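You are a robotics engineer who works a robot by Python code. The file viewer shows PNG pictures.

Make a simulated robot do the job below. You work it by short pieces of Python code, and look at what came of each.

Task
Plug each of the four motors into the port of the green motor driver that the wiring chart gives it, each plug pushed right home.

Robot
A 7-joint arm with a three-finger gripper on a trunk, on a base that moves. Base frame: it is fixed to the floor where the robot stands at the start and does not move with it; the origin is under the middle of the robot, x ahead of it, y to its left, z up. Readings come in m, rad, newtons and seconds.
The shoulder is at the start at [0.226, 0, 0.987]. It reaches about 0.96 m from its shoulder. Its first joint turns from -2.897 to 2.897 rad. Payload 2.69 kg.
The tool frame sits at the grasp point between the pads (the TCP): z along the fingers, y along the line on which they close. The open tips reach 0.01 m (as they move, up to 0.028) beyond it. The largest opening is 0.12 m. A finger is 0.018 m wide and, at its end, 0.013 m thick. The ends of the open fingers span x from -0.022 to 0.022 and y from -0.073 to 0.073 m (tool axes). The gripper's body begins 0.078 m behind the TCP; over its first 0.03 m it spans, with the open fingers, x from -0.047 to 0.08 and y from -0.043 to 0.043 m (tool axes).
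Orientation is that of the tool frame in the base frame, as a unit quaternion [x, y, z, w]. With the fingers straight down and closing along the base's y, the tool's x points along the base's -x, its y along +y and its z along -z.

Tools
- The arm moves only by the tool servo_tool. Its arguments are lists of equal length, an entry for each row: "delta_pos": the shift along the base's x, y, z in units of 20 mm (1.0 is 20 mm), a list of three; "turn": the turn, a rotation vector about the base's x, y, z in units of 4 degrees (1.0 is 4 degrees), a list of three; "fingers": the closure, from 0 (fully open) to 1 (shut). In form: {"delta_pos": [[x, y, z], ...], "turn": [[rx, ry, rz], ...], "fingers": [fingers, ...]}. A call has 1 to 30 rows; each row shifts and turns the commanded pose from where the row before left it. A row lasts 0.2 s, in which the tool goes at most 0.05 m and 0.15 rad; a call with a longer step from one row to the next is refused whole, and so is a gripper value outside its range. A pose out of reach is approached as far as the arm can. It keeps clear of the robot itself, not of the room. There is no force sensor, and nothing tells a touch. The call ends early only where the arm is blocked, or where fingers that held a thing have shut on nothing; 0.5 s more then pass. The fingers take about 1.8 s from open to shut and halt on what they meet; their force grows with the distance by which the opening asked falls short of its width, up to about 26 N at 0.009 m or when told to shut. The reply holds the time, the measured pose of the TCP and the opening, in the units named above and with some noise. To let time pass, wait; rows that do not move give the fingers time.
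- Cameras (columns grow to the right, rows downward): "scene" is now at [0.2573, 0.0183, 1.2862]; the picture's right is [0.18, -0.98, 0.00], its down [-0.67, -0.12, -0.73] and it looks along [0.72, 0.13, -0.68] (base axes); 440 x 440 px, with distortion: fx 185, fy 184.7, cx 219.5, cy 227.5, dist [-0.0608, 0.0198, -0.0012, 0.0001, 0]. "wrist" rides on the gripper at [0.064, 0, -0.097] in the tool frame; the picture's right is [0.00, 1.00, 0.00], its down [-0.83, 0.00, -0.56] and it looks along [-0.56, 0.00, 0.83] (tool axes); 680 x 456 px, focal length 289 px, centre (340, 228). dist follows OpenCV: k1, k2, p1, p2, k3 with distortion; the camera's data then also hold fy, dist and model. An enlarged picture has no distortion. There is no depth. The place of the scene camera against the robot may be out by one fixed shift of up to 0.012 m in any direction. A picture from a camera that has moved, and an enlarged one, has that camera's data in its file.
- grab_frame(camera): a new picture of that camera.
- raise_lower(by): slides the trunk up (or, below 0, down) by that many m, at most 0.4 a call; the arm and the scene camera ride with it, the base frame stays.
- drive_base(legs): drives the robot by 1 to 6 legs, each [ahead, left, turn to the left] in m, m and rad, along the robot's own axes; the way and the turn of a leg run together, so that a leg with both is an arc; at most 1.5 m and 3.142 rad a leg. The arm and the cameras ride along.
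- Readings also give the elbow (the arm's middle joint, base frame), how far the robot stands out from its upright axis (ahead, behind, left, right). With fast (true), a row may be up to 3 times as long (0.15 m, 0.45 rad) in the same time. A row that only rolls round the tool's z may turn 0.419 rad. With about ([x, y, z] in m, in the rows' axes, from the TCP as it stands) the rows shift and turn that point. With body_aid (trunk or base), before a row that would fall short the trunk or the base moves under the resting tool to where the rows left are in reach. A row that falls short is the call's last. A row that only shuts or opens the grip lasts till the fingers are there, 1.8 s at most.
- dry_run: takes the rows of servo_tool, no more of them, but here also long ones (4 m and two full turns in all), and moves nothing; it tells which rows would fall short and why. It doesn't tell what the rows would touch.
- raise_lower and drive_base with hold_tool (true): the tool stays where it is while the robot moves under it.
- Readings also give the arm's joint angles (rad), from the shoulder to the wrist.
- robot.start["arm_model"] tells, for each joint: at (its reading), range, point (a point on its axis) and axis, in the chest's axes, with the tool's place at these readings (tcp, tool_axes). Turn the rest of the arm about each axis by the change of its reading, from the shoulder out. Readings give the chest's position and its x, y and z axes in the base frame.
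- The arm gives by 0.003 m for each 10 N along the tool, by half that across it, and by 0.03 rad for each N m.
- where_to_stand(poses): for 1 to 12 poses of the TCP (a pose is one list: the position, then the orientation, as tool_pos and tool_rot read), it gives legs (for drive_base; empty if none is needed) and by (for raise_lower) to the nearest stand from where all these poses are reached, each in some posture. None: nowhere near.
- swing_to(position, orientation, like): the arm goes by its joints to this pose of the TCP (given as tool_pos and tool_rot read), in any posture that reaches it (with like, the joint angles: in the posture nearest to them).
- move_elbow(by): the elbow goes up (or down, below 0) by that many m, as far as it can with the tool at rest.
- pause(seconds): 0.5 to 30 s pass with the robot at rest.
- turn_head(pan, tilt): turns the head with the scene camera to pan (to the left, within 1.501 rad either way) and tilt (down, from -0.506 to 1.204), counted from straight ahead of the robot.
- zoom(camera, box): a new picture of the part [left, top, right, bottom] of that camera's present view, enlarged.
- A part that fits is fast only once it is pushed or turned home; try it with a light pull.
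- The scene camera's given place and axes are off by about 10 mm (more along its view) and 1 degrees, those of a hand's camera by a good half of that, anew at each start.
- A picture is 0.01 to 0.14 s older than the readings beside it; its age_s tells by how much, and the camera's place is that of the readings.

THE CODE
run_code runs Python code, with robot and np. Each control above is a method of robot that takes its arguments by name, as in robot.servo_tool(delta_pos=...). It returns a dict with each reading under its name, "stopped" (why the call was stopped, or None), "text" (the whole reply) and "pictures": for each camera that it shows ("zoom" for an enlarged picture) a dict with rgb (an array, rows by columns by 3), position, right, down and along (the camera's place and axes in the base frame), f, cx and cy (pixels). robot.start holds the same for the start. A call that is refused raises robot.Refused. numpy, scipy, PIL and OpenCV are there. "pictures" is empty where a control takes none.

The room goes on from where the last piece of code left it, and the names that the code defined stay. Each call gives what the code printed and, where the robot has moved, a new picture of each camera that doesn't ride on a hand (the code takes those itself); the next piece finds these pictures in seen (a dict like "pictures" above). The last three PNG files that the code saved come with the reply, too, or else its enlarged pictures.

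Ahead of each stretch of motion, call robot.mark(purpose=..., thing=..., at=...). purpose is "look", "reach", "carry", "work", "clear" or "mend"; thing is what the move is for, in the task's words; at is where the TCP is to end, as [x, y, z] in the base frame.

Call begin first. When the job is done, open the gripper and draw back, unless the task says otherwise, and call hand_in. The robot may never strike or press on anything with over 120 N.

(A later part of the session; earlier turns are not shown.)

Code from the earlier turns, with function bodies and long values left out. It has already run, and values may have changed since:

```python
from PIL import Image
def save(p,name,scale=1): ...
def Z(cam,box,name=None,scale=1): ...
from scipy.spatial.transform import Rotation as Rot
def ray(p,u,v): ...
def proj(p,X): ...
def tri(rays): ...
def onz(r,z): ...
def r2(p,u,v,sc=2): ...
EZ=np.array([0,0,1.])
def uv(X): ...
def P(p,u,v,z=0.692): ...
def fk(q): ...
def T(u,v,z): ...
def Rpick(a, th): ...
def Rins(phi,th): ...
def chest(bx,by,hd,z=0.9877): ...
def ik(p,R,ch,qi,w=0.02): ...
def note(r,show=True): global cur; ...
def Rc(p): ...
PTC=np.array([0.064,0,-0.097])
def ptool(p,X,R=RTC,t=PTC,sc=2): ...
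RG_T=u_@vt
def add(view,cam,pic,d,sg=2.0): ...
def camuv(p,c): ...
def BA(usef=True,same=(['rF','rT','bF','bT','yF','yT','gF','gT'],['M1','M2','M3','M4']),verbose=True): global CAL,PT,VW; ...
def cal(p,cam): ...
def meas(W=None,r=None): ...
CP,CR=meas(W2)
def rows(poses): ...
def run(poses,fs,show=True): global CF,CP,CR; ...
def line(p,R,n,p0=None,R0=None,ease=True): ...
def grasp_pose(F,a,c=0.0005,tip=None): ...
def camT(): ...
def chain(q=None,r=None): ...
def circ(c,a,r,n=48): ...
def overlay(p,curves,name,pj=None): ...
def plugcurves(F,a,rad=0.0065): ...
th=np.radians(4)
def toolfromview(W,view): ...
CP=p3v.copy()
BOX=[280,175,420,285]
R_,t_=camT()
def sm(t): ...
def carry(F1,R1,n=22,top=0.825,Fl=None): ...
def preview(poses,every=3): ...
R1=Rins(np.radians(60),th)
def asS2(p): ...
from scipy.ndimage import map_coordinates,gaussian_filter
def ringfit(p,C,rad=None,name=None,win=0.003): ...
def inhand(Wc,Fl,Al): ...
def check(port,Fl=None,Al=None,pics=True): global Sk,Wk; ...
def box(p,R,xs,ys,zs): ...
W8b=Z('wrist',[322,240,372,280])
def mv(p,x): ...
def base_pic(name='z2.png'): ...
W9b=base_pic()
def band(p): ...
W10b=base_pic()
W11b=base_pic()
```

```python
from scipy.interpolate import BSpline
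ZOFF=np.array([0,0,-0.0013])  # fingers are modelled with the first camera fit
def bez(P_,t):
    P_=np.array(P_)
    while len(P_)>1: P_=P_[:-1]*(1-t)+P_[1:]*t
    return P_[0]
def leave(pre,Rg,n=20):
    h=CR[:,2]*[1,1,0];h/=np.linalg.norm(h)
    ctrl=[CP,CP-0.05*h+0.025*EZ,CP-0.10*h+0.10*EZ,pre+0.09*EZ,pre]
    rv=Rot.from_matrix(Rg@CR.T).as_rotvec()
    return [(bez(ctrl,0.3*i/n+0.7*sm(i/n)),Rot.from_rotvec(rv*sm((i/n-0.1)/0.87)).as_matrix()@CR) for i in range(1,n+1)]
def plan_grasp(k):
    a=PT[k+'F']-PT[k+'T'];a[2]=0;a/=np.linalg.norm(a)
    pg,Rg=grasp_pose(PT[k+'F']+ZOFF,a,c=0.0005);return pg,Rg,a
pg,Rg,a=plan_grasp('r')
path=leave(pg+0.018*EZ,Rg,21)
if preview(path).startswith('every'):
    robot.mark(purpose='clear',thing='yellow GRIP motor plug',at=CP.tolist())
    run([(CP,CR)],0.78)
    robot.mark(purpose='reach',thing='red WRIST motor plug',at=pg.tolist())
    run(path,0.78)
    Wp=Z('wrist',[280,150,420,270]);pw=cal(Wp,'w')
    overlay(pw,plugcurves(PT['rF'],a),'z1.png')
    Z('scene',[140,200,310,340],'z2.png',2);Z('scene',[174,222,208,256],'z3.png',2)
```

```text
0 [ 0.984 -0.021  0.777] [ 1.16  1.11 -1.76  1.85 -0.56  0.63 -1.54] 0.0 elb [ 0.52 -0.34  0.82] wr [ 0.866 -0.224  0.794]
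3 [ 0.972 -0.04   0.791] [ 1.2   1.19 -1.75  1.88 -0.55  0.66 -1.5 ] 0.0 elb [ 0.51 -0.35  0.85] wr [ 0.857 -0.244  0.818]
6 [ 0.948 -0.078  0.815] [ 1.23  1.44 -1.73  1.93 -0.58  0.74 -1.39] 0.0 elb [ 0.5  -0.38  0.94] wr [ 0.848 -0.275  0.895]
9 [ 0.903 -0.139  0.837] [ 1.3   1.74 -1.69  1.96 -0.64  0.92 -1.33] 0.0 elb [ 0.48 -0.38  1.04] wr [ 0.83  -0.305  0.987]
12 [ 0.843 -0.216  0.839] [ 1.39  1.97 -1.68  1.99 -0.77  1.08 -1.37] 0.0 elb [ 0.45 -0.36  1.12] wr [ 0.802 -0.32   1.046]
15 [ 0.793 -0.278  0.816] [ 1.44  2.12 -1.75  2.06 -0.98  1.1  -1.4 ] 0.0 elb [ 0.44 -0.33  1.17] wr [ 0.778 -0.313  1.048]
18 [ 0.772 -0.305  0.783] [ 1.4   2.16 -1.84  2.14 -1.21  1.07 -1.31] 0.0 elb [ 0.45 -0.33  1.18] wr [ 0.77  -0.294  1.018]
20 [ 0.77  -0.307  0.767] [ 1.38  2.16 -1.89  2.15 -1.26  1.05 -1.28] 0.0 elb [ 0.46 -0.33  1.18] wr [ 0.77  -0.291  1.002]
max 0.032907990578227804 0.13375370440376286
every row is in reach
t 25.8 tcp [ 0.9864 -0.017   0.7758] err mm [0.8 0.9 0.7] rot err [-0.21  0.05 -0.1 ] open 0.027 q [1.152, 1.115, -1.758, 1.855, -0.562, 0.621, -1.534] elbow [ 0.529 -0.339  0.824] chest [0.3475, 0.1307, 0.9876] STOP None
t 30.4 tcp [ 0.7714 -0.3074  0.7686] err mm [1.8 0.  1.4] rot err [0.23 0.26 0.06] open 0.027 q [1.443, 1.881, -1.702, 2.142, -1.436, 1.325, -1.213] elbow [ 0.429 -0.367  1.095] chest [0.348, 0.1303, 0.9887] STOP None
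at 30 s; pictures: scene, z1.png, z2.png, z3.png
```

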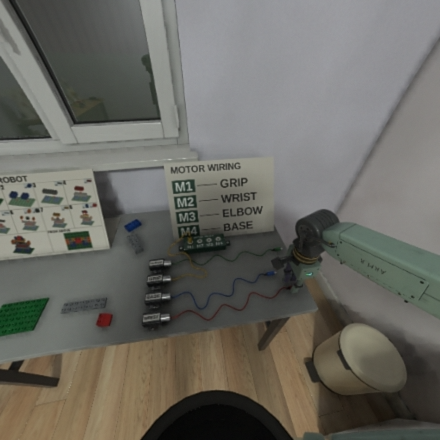

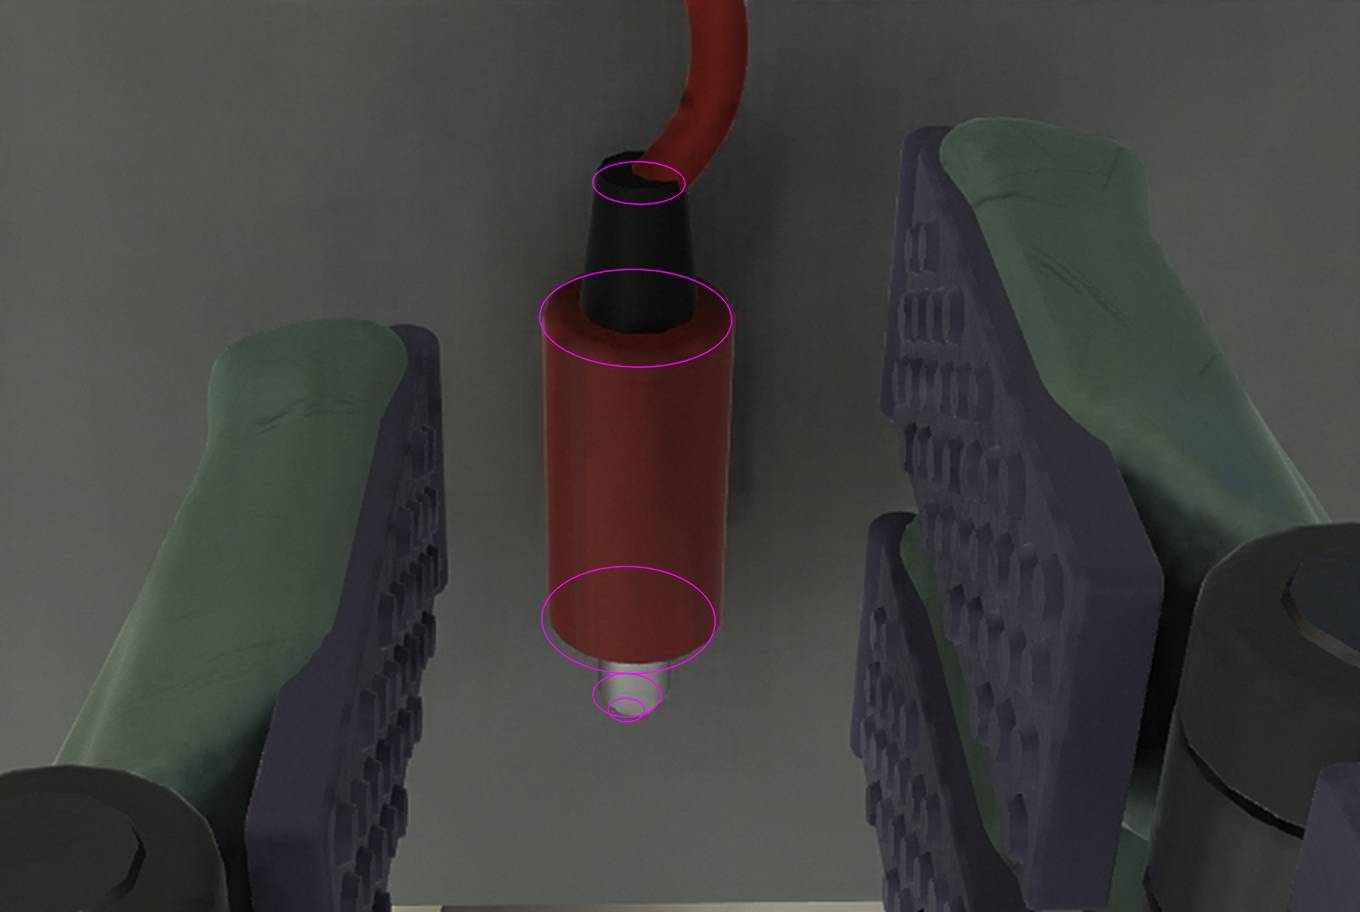

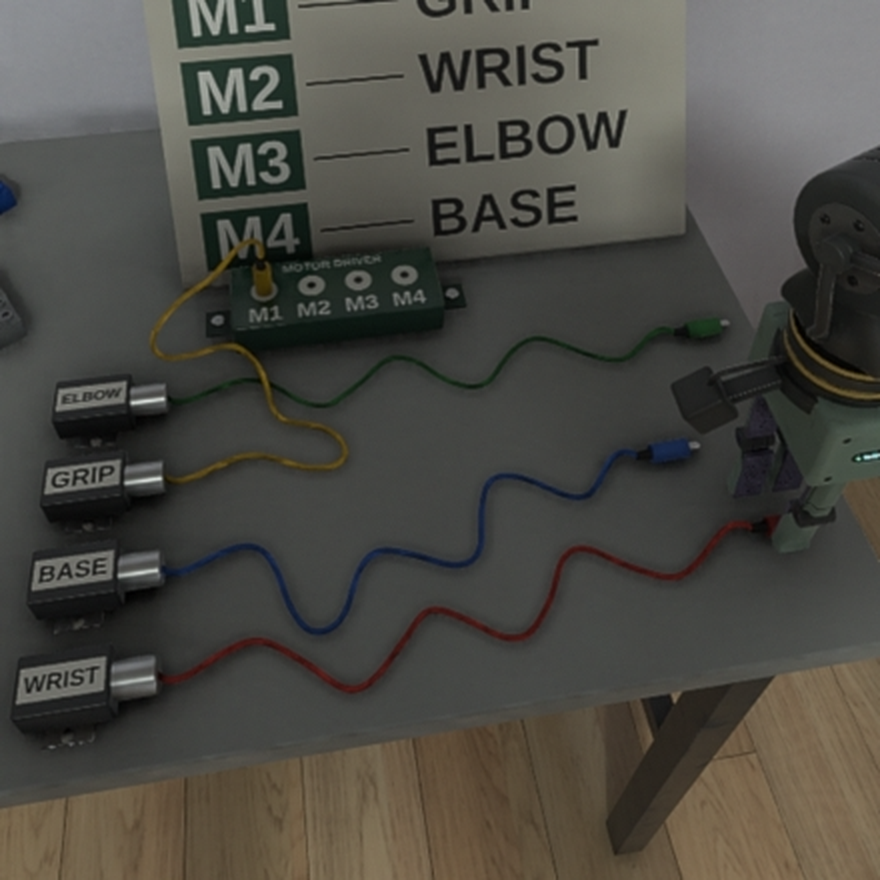

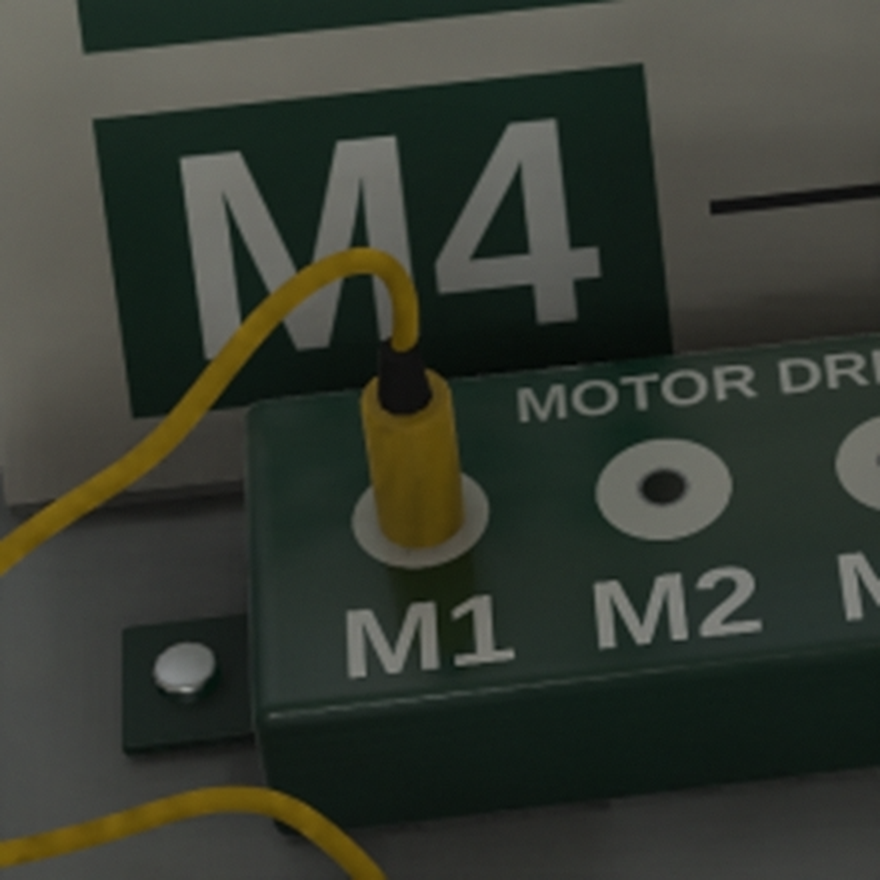

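```python
Ft0=np.array([-0.024,0,0.0254]);At0=np.array([-np.cos(th),0,np.sin(th)])
def grasp(pw,Fpx,Tpx,z=0.727):
    Fo=onz(ray(pw,Fpx[0]/2,Fpx[1]/2),z);To=onz(ray(pw,Tpx[0]/2,Tpx[1]/2),z);ao=(Fo-To)/np.linalg.norm(Fo-To)
    F,A=inhand(pw,Ft0,At0);dy=np.arcsin(np.cross(A,ao)[2])
    print('len',np.linalg.norm(Fo-To),'move mm',uv(Fo-F)*1000,'yaw',np.degrees(dy),'cam z vs mean',(Wp['position']-Rc(Wp)@RG_T.T@PTC-meas(Wp)[0])*1000)
    Rn=Rot.from_rotvec(EZ*dy).as_matrix()@CR
    pn=CP+CR@Ft0+(Fo-F)-Rn@Ft0
    pn[2]+=(Wp['position']-Rc(Wp)@RG_T.T@PTC-meas(Wp)[0])[2]
    run(line(pn,Rn,4)+[(pn,Rn),(pn,Rn)],[0.78,0.79,0.81,0.83,0.86,1.0])
    W=Z('wrist',BOX);overlay(W,plugcurves(Ft0,At0),'z1.png',lambda X:ptool(W,X,R_,t_)-.5);return W
Wg=grasp(pw,(636,609),(642,172))
```

```text
len 0.03586666025045919 move mm [ -0.9295   0.2111 -19.2419] yaw 0.41068383932470093 cam z vs mean [-0.2878  0.1218 -0.0265]
t 32.4 tcp [ 0.7691 -0.3072  0.7495] err mm [0.7 0.1 1.6] rot err [0.16 0.09 0.19] open 0.0127 q [1.438, 1.857, -1.744, 2.149, -1.482, 1.299, -1.208] elbow [ 0.433 -0.372  1.085] chest [0.3479, 0.1304, 0.9887] STOP None
at 32 s; pictures: scene, z1.png
```

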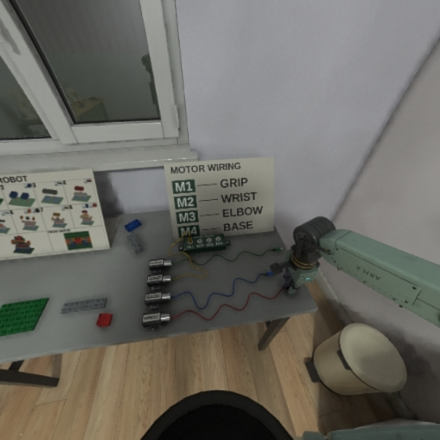

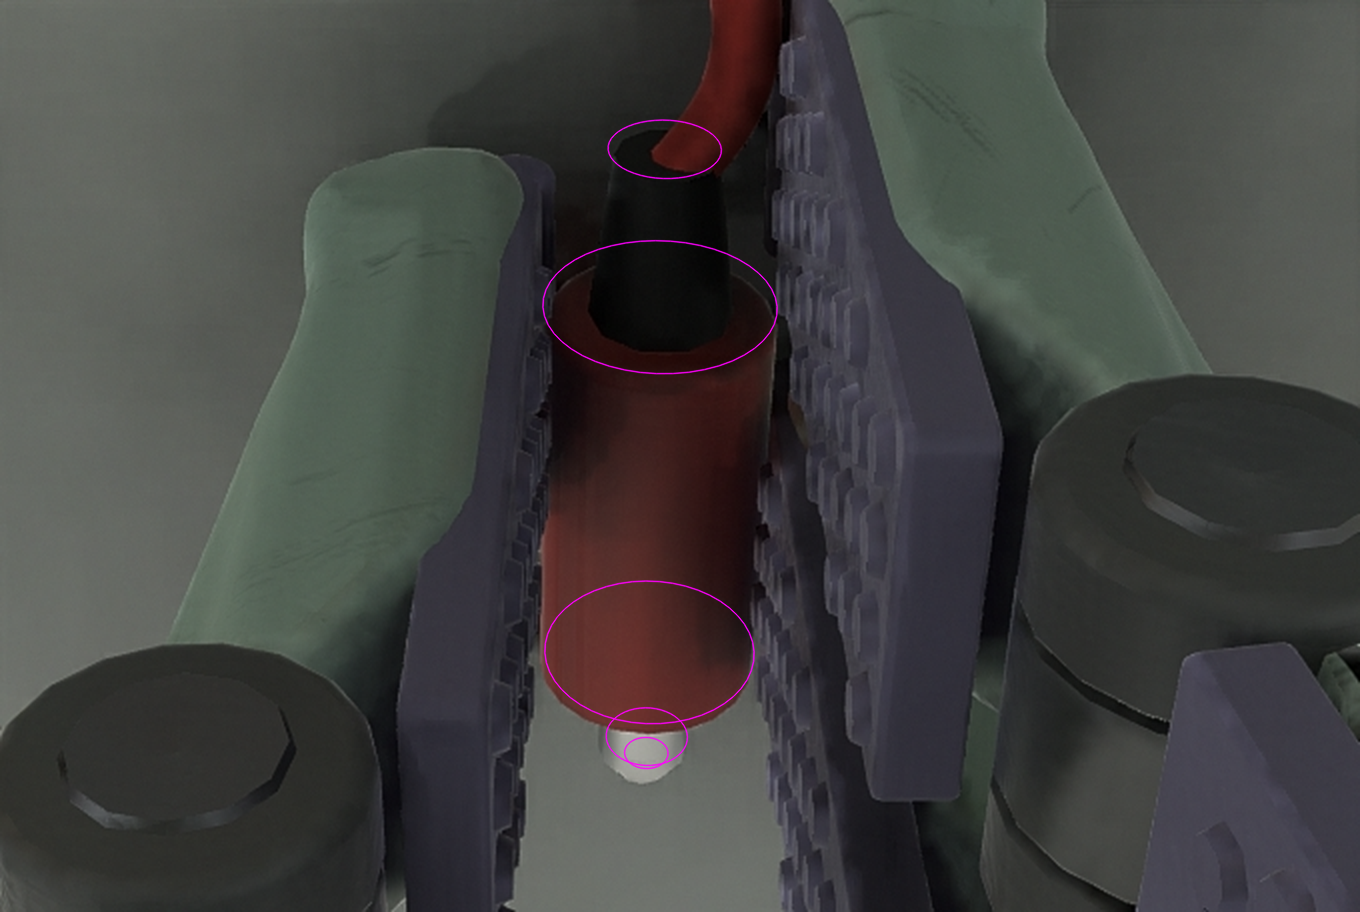

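```python
Ft=np.array([-0.0246,-0.0002,0.0249]);At=At0.copy()
OFF=T(0.0011,-0.0002,0.0014)
path=carry(PT['M2']+0.015*EZ-OFF,R1,top=0.82)
preview(path)
```

```text
0 [ 0.768 -0.307  0.751] [ 1.44  1.86 -1.74  2.15 -1.48  1.3  -1.2 ] 0.0 elb [ 0.43 -0.37  1.09] wr [ 0.769 -0.291  0.986]
3 [ 0.78  -0.294  0.791] [ 1.45  1.88 -1.64  2.13 -1.36  1.34 -1.22] 0.0 elb [ 0.43 -0.37  1.1 ] wr [ 0.776 -0.29   1.026]
6 [ 0.813 -0.255  0.839] [ 1.41  1.84 -1.52  2.04 -1.13  1.37 -1.22] 0.0 elb [ 0.44 -0.37  1.09] wr [ 0.795 -0.302  1.069]
9 [ 0.859 -0.202  0.854] [ 1.36  1.69 -1.48  1.96 -0.98  1.28 -1.17] 0.0 elb [ 0.46 -0.38  1.04] wr [ 0.815 -0.316  1.055]
12 [ 0.907 -0.147  0.855] [ 1.3   1.49 -1.49  1.92 -0.88  1.11 -1.14] 0.0 elb [ 0.48 -0.38  0.96] wr [ 0.833 -0.317  0.999]
15 [ 0.95  -0.097  0.838] [ 1.25  1.25 -1.53  1.9  -0.84  0.93 -1.17] 0.0 elb [ 0.5  -0.37  0.88] wr [ 0.849 -0.295  0.916]
18 [ 0.977 -0.062  0.807] [ 1.21  1.03 -1.57  1.85 -0.82  0.83 -1.28] 0.0 elb [ 0.51 -0.33  0.8 ] wr [ 0.863 -0.266  0.836]
21 [ 0.984 -0.054  0.792] [ 1.21  0.96 -1.59  1.82 -0.82  0.82 -1.33] 0.0 elb [ 0.51 -0.32  0.78] wr [ 0.867 -0.257  0.808]
max 0.024704987265156277 0.12647274267144087
every row is in reach
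at 32 s; pictures: scene
```

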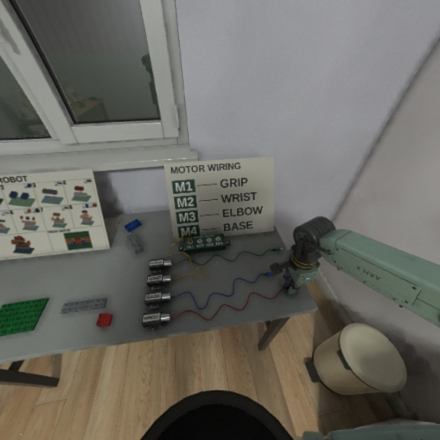

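```python
robot.mark(purpose='carry',thing='red WRIST motor plug to port M2',at=path[-1][0].tolist())
run(path,1.0)
C,F,A=check('M2');_=Z('scene',[140,190,320,350],'z3.png',2)
```

```text
t 37.1 tcp [ 0.9859 -0.0545  0.793 ] err mm [ 1.8 -0.4  1.4] rot err [-0.01  0.02 -0.18] open 0.0127 q [1.203, 0.962, -1.581, 1.82, -0.82, 0.819, -1.319] elbow [ 0.512 -0.319  0.781] chest [0.3484, 0.1306, 0.9882] STOP None
port [ 0.9968 -0.0345  0.7512] 54 0.011 port-tip mm [ 1.36  0.99 -6.36] face gap mm 15.36 axis [-0.0017 -0.0003 -1.    ]
at 37 s; pictures: scene, z1.png, z2.png, z3.png
```

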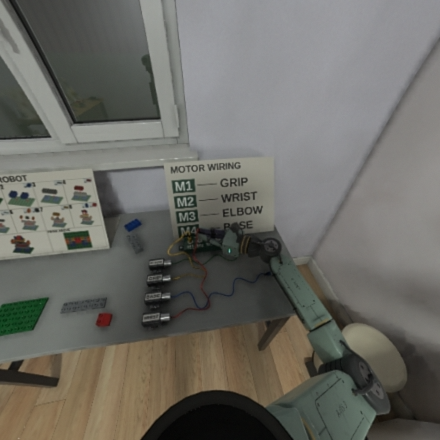

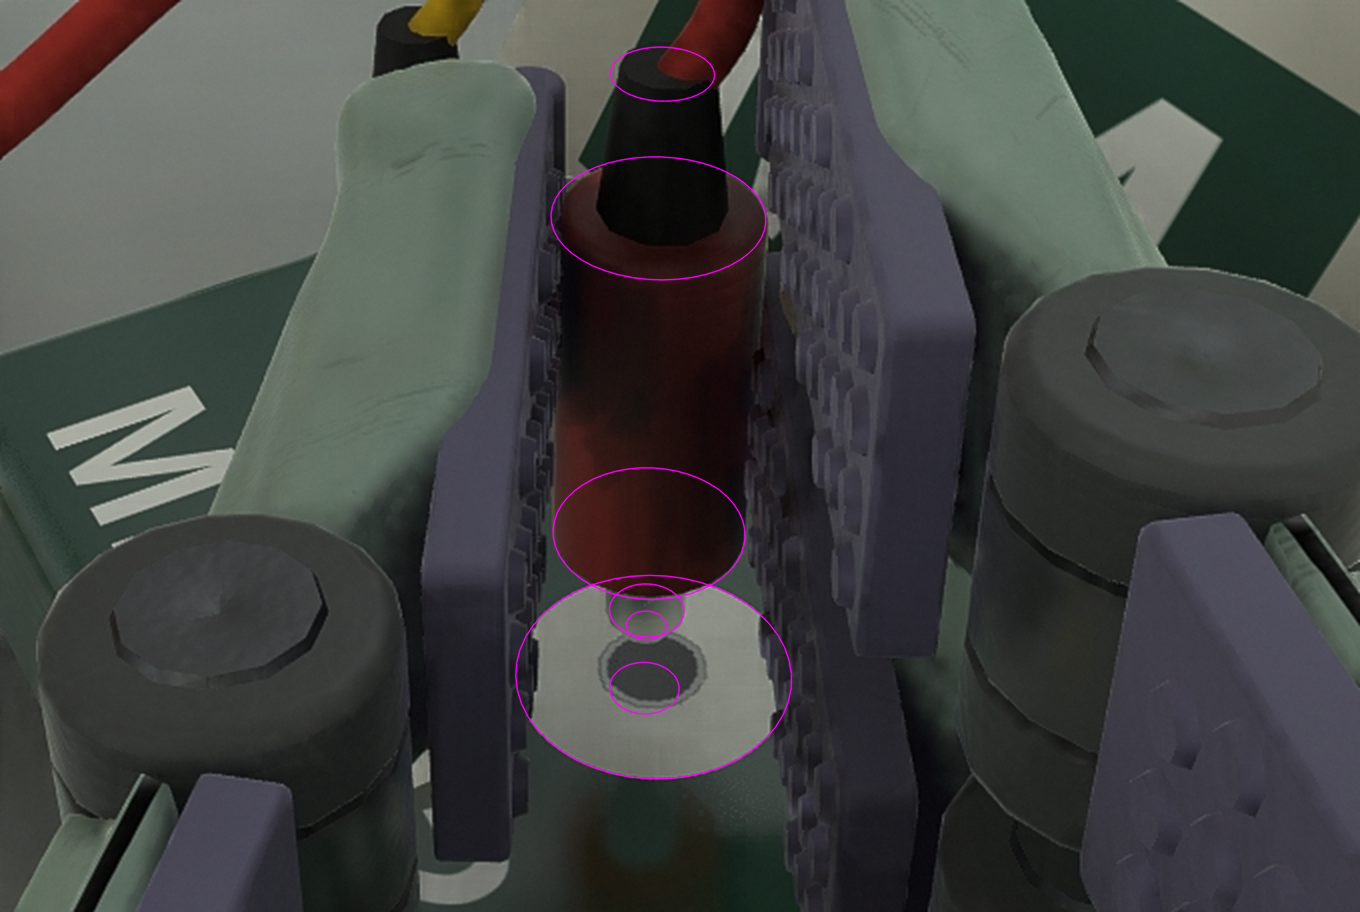

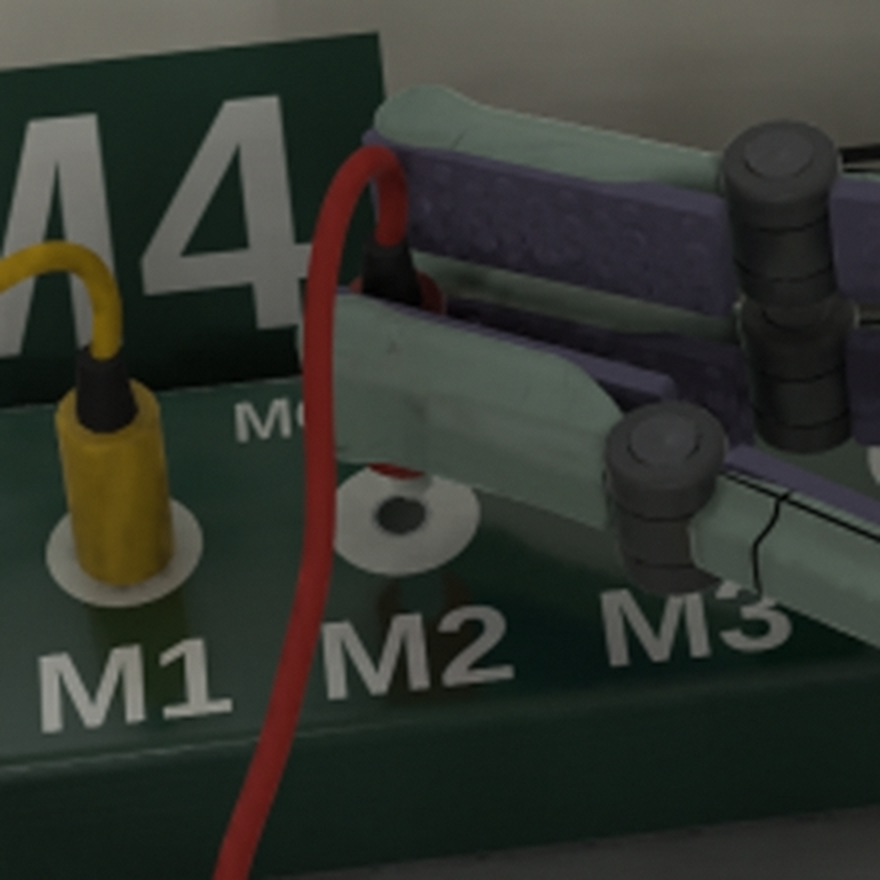

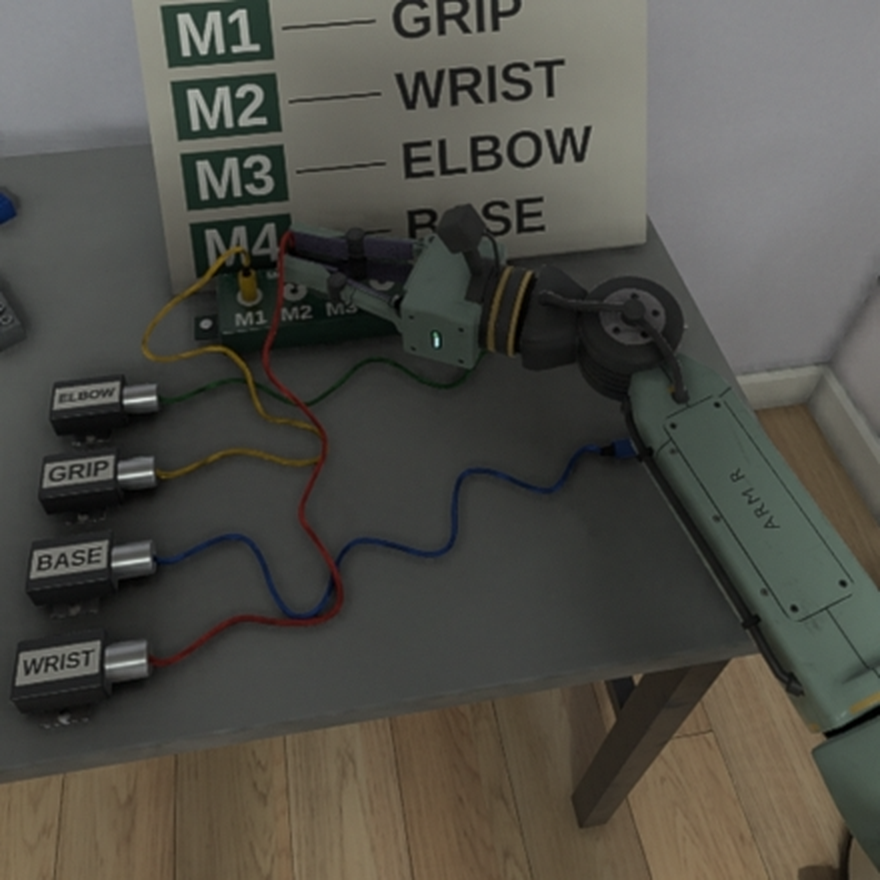

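```python
def press(du,dv,gap,thing,extra=0.0049):
    tgt=CP+T(du,dv,-gap-extra);mid=CP+T(du,dv,-(gap-0.012))
    robot.mark(purpose='work',thing=thing,at=tgt.tolist())
    run(line(mid,CR,2,ease=False)+line(tgt,CR,8,p0=mid,ease=False),1.0)
    b=base_pic('z3.png');print(band(b))
press(0.0014,0.0010,0.01536,'red WRIST motor plug into port M2')
C,F,A=check('M2')
```

```text
t 39.4 tcp [ 0.9869 -0.0535  0.7765] err mm [ 1.4 -0.5  5.2] rot err [ 0.44 -0.59 -0.44] open 0.0127 q [1.206, 0.922, -1.595, 1.792, -0.826, 0.831, -1.365] elbow [ 0.512 -0.308  0.768] chest [0.3479, 0.1305, 0.9883] STOP None
(528, 640, 112)
port [ 0.9292 -0.1214  0.8506] 6 0.557 port-tip mm [-68.39 -88.35 109.59] face gap mm -100.59 axis [ 0.0087  0.0097 -0.9999]
at 39 s; pictures: scene, z3.png, z1.png, z2.png
```

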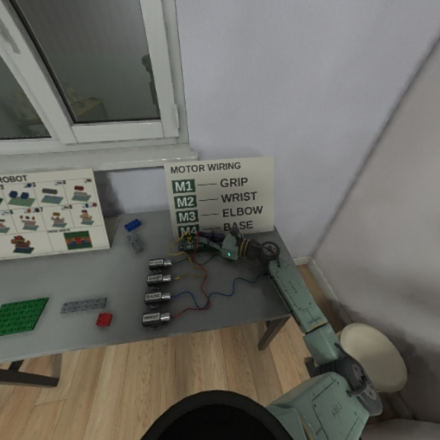

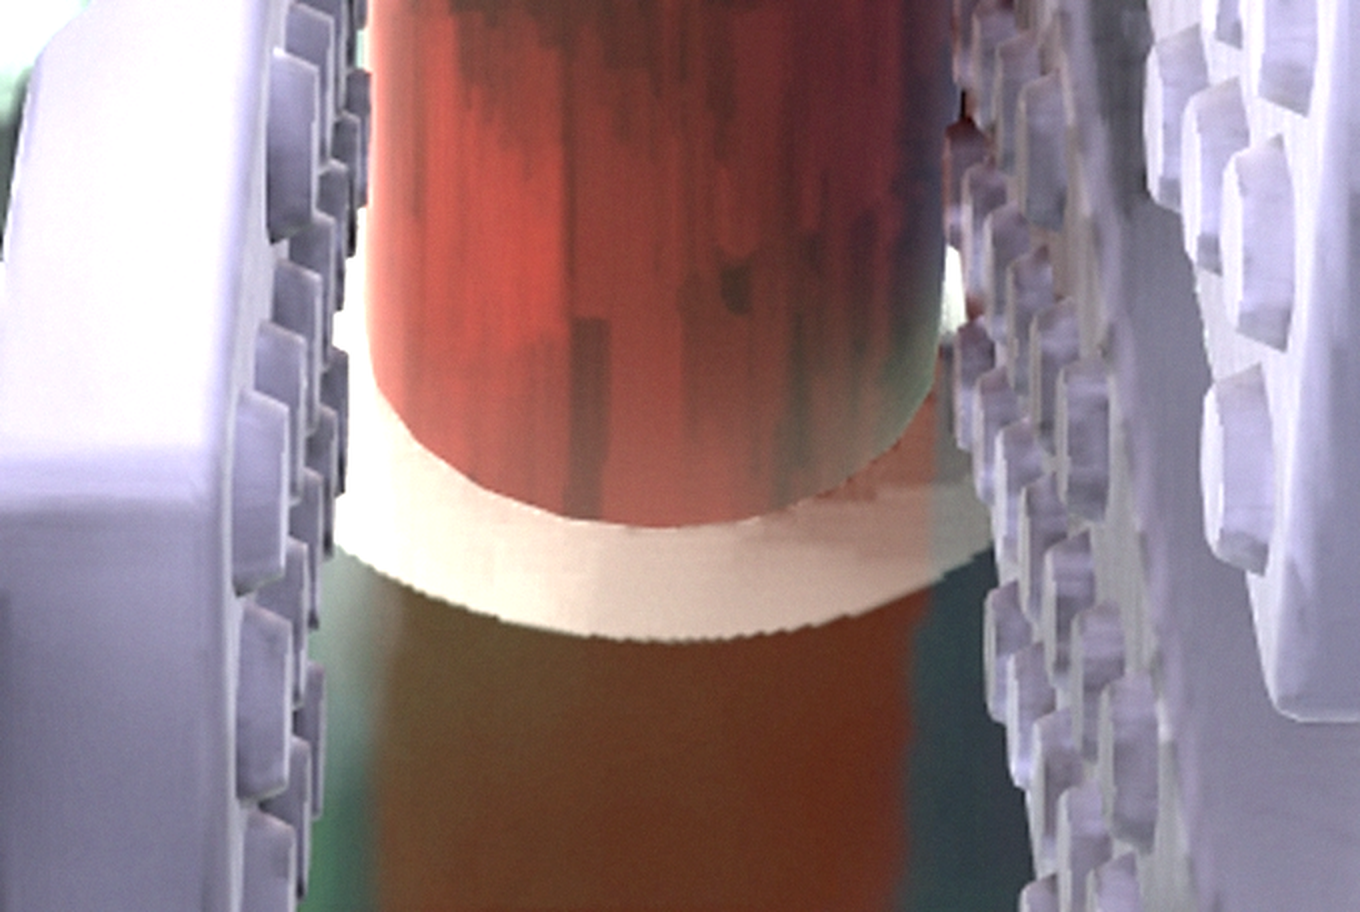

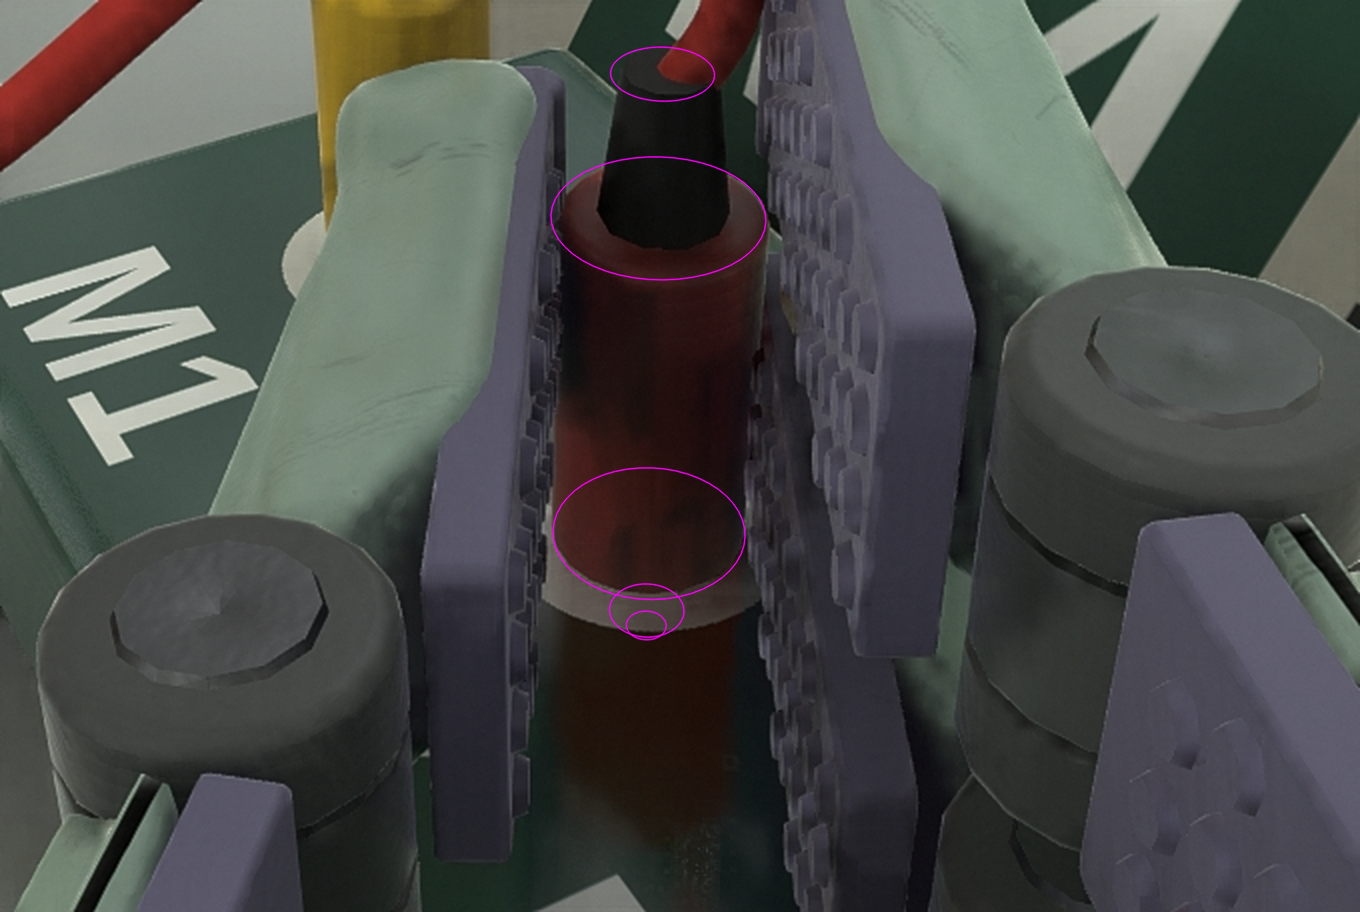

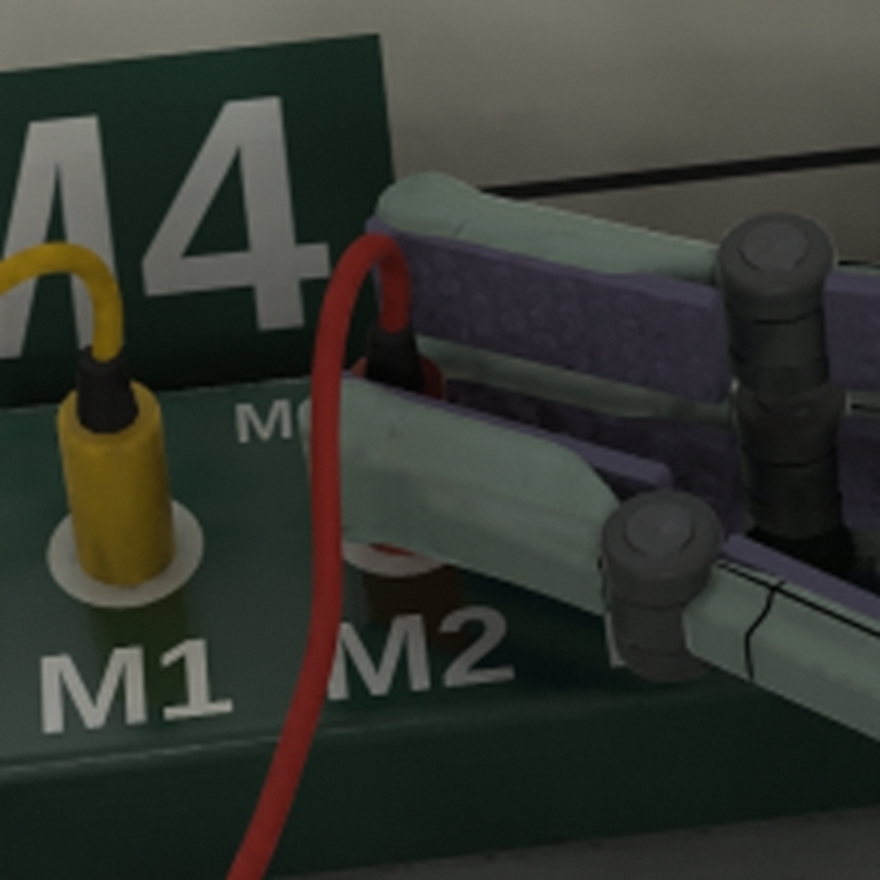

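```python
run(line(CP+0.0047*EZ,CR,3,ease=False),1.0)
print(band(base_pic()))
```

```text
t 40.1 tcp [ 0.9871 -0.0531  0.7771] err mm [ 1.6 -0.1  1.1] rot err [ 0.05 -0.15 -0.31] open 0.0127 q [1.204, 0.932, -1.595, 1.798, -0.829, 0.827, -1.353] elbow [ 0.512 -0.31   0.769] chest [0.3485, 0.1306, 0.988] STOP None
(528, 644, 116)
at 40 s; pictures: scene, z2.png
```

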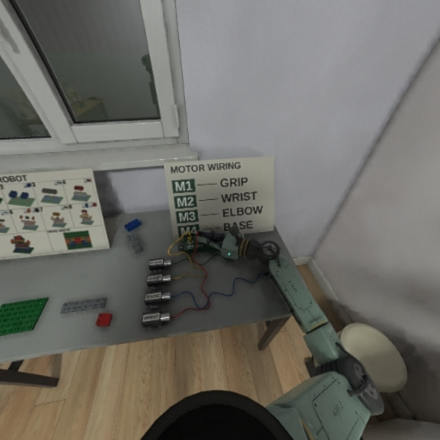

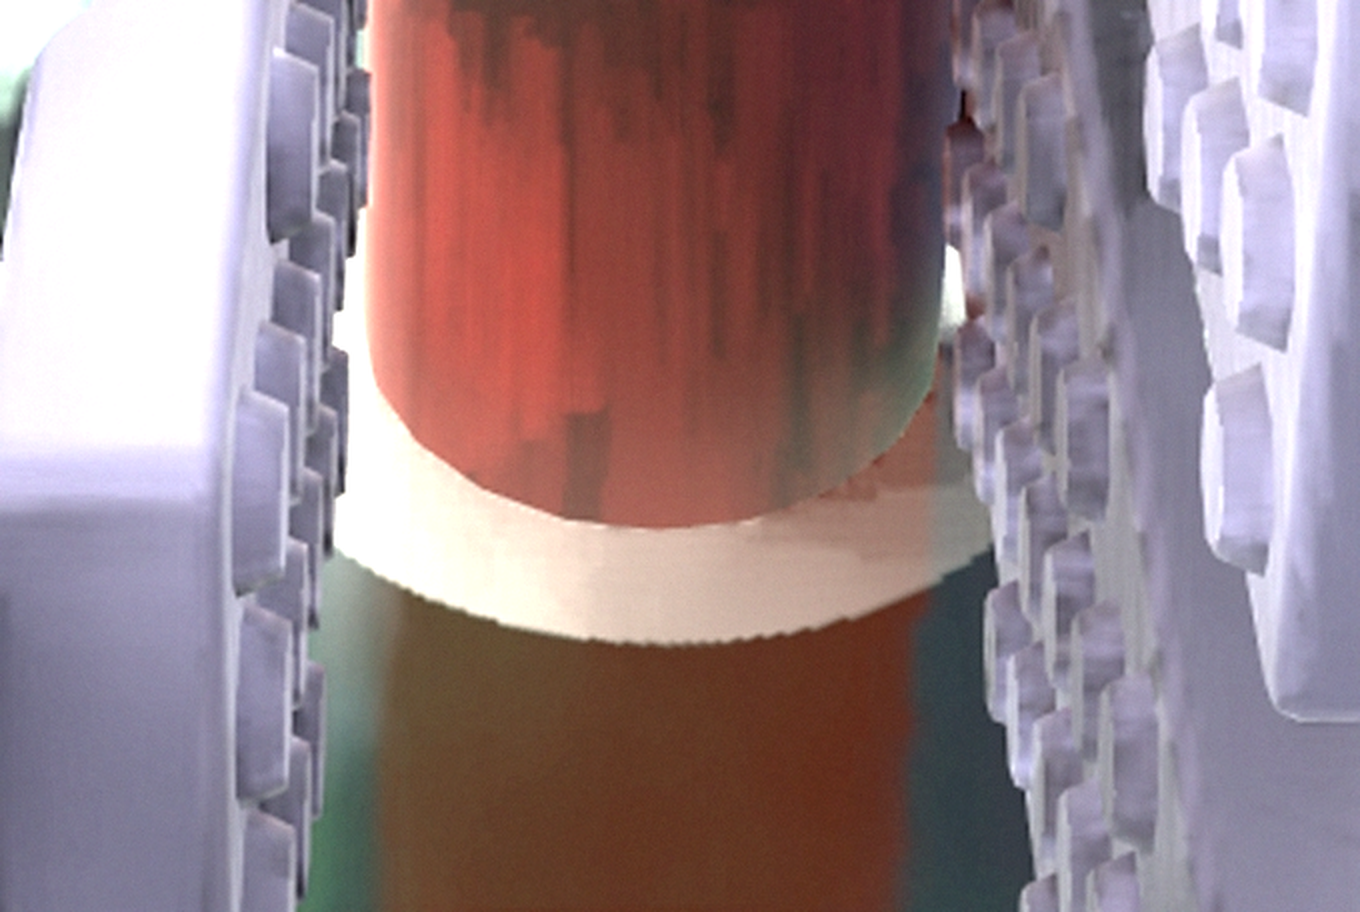

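```python
def leave(pre,Rg,n=20):
    h=CR[:,2]*[1,1,0];h/=np.linalg.norm(h)
    ctrl=[CP,CP-0.05*h+0.014*EZ,CP-0.10*h+0.09*EZ,pre+0.09*EZ,pre]
    rv=Rot.from_matrix(Rg@CR.T).as_rotvec()
    return [(bez(ctrl,0.3*i/n+0.7*sm(i/n)),Rot.from_rotvec(rv*sm((i/n-0.08)/0.9)).as_matrix()@CR) for i in range(1,n+1)]
pg,Rg,a=plan_grasp('g')
path=leave(pg+0.018*EZ-T(0.0012,0,0),Rg,21)
if preview(path,5).startswith('every'):
    robot.mark(purpose='clear',thing='red WRIST motor plug',at=CP.tolist())
    run([(CP,CR)],0.78)
    robot.mark(purpose='reach',thing='green ELBOW motor plug',at=pg.tolist())
    run(path,0.78)
    Wp=Z('wrist',[280,150,420,270]);pw=cal(Wp,'w')
    overlay(pw,plugcurves(PT['gF'],a),'z1.png')
    Z('scene',[140,200,310,340],'z2.png',2);Z('scene',[174,218,216,260],'z3.png',2)
```

```text
0 [ 0.984 -0.056  0.777] [ 1.22  0.93 -1.6   1.8  -0.83  0.84 -1.35] 0.0 elb [ 0.51 -0.31  0.77] wr [ 0.866 -0.26   0.794]
5 [ 0.964 -0.097  0.801] [ 1.23  1.14 -1.56  1.83 -0.85  0.94 -1.27] 0.0 elb [ 0.5  -0.35  0.84] wr [ 0.861 -0.299  0.865]
10 [ 0.941 -0.19   0.835] [ 1.17  1.55 -1.5   1.72 -0.94  1.24 -1.25] 0.0 elb [ 0.53 -0.38  0.98] wr [ 0.883 -0.337  1.009]
15 [ 0.931 -0.29   0.815] [ 1.08  1.79 -1.63  1.63 -1.21  1.41 -1.38] 0.0 elb [ 0.56 -0.37  1.06] wr [ 0.916 -0.326  1.047]
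20 [ 0.93  -0.315  0.767] [ 1.02  1.82 -1.76  1.66 -1.41  1.38 -1.35] 0.0 elb [ 0.58 -0.36  1.07] wr [ 0.928 -0.298  1.002]
max 0.023316902194943697 0.1310153910348855
every row is in reach
t 40.9 tcp [ 0.9862 -0.0523  0.777 ] err mm [0.7 0.8 1. ] rot err [ 0.04 -0.13  0.2 ] open 0.0269 q [1.201, 0.932, -1.593, 1.794, -0.826, 0.838, -1.356] elbow [ 0.513 -0.311  0.771] chest [0.3484, 0.1306, 0.9881] STOP None
t 45.5 tcp [ 0.931  -0.3147  0.7679] err mm [1.5 0.2 0.6] rot err [ 0.23  0.02 -0.05] open 0.0269 q [1.011, 1.82, -1.766, 1.655, -1.4, 1.375, -1.356] elbow [ 0.579 -0.358  1.07 ] chest [0.3482, 0.1296, 0.9872] STOP None
at 46 s; pictures: scene, z1.png, z2.png, z3.png
```

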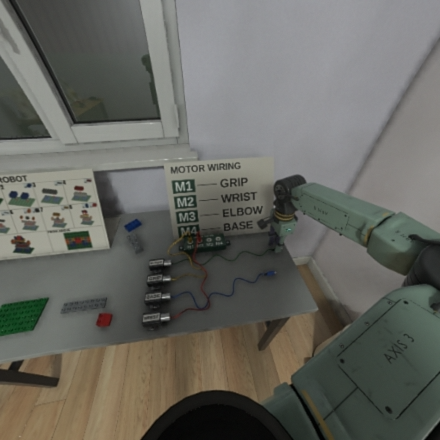

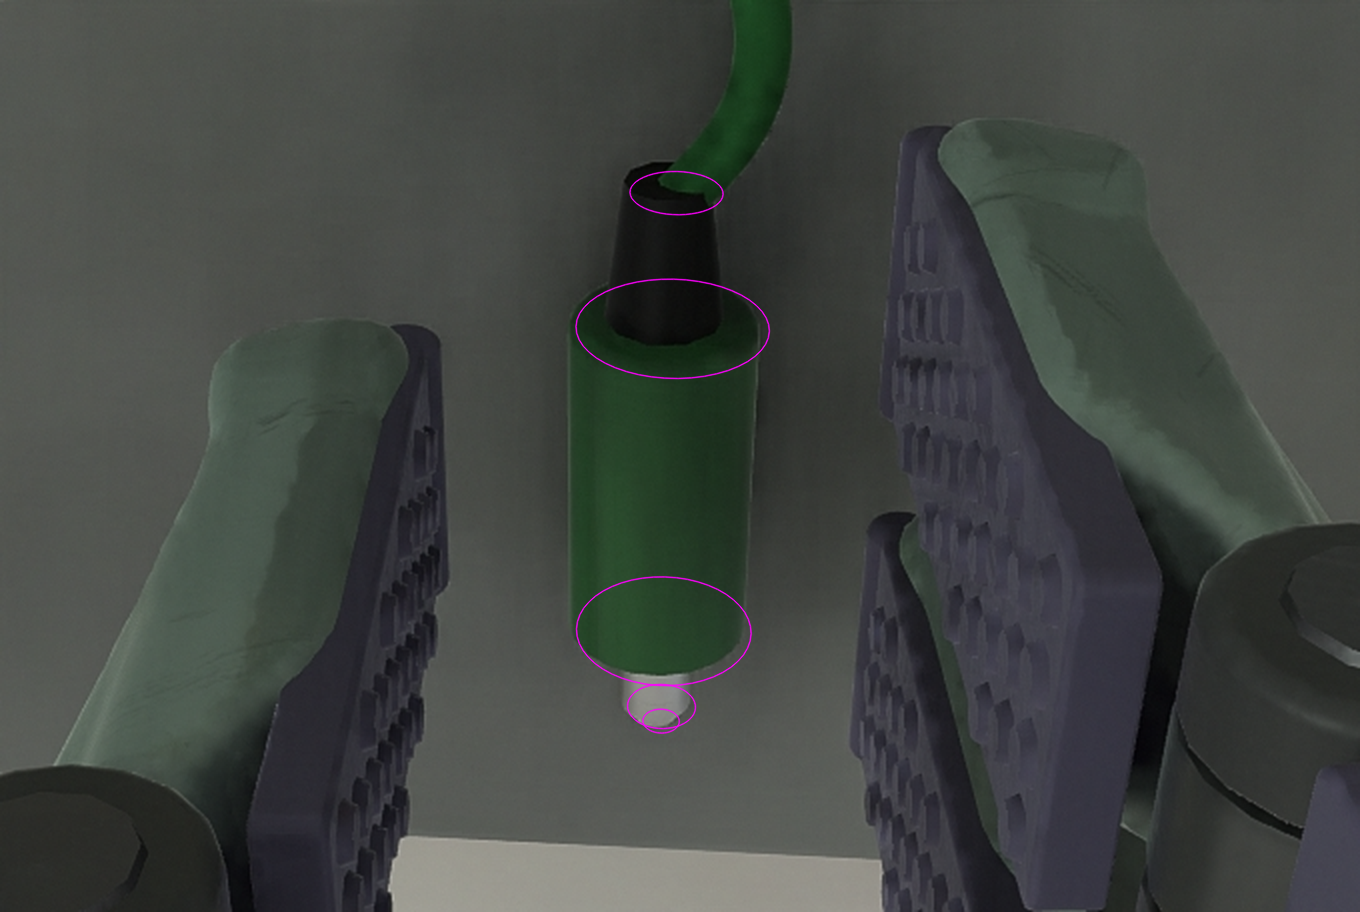

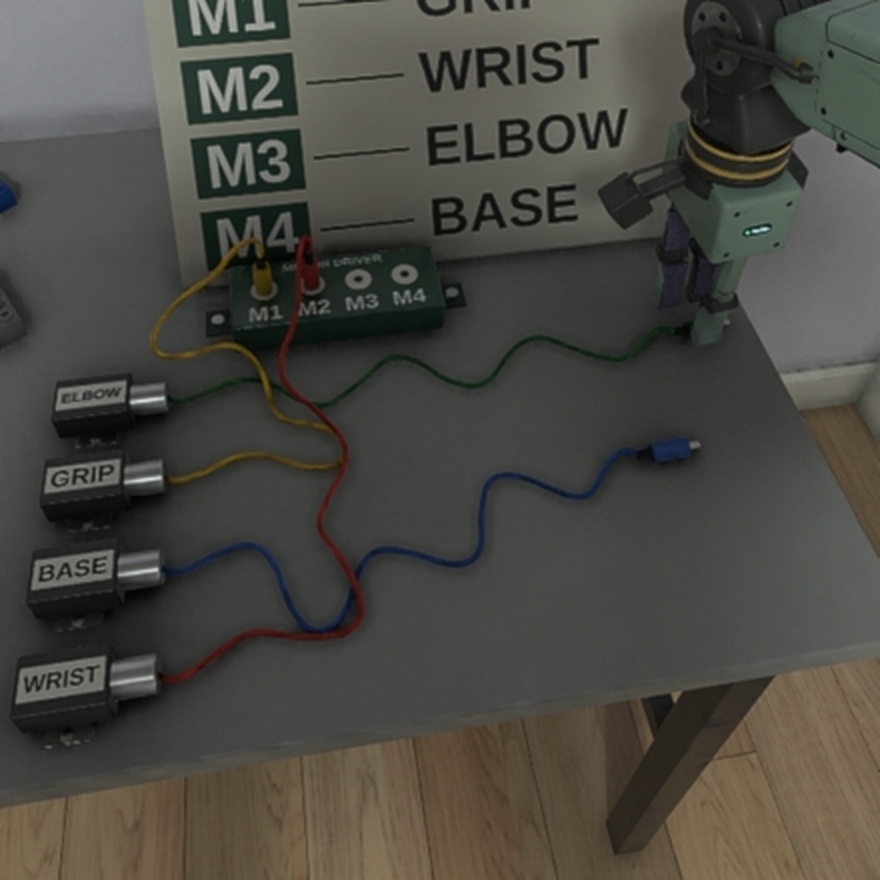

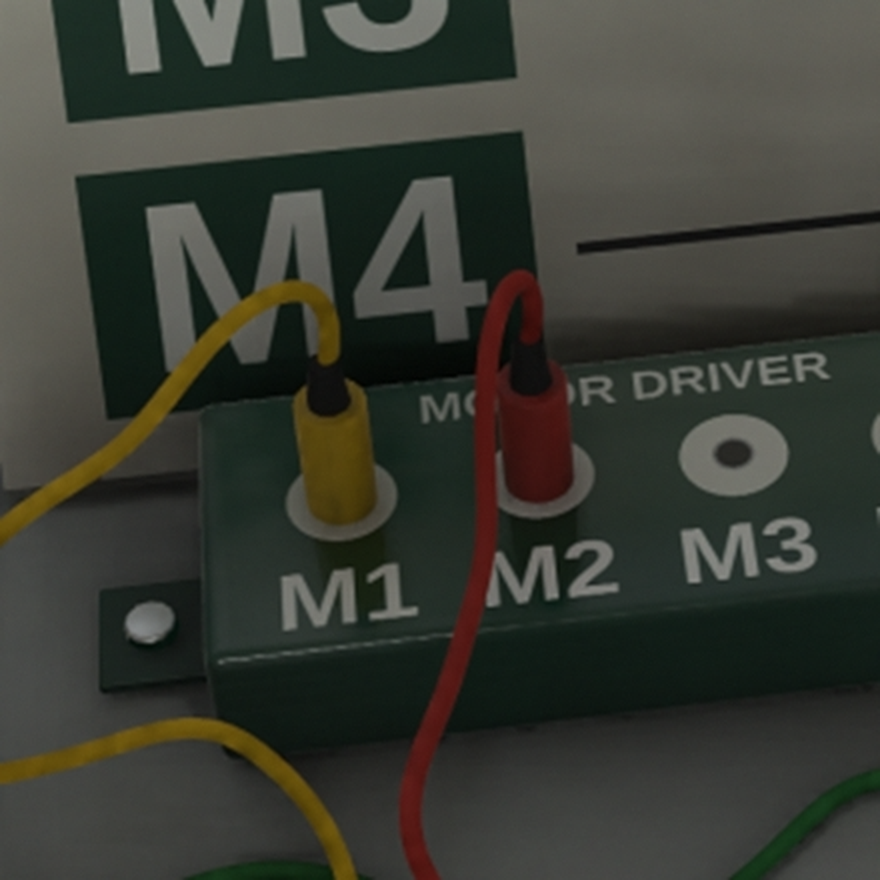

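```python
Wg=grasp(pw,(658,623),(667,183))
Ft=np.array([-0.0244,-0.0002,0.0251])
path=carry(PT['M3']+0.015*EZ-T(0,-0.001,0.0014),R1,n=21,top=0.81)
_=preview(path,5)
```

```text
len 0.03611264249971562 move mm [  0.7746  -0.2054 -18.1206] yaw 0.461398477693469 cam z vs mean [-0.9259 -0.2202 -0.2973]
t 47.6 tcp [ 0.9306 -0.3141  0.7491] err mm [0.5 1.  0.2] rot err [ 0.18  0.12 -0.02] open 0.0131 q [1.005, 1.796, -1.791, 1.656, -1.426, 1.353, -1.358] elbow [ 0.581 -0.358  1.06 ] chest [0.3481, 0.1296, 0.9872] STOP None
0 [ 0.93  -0.315  0.752] [ 1.01  1.8  -1.79  1.66 -1.43  1.35 -1.36] 0.0 elb [ 0.58 -0.36  1.06] wr [ 0.929 -0.299  0.987]
5 [ 0.941 -0.278  0.822] [ 1.04  1.81 -1.63  1.62 -1.21  1.42 -1.36] 0.0 elb [ 0.57 -0.36  1.07] wr [ 0.927 -0.311  1.054]
10 [ 0.962 -0.196  0.845] [ 1.11  1.57 -1.49  1.64 -0.93  1.27 -1.27] 0.0 elb [ 0.55 -0.38  0.99] wr [ 0.905 -0.343  1.019]
15 [ 0.98  -0.118  0.824] [ 1.19  1.18 -1.5   1.75 -0.8   0.99 -1.27] 0.0 elb [ 0.52 -0.36  0.85] wr [ 0.876 -0.32   0.886]
20 [ 0.985 -0.089  0.791] [ 1.22  0.97 -1.55  1.75 -0.78  0.91 -1.36] 0.0 elb [ 0.51 -0.32  0.78] wr [ 0.868 -0.293  0.808]
max 0.02028549928587176 0.134098133660959
every row is in reach
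at 48 s; pictures: scene, z1.png
```

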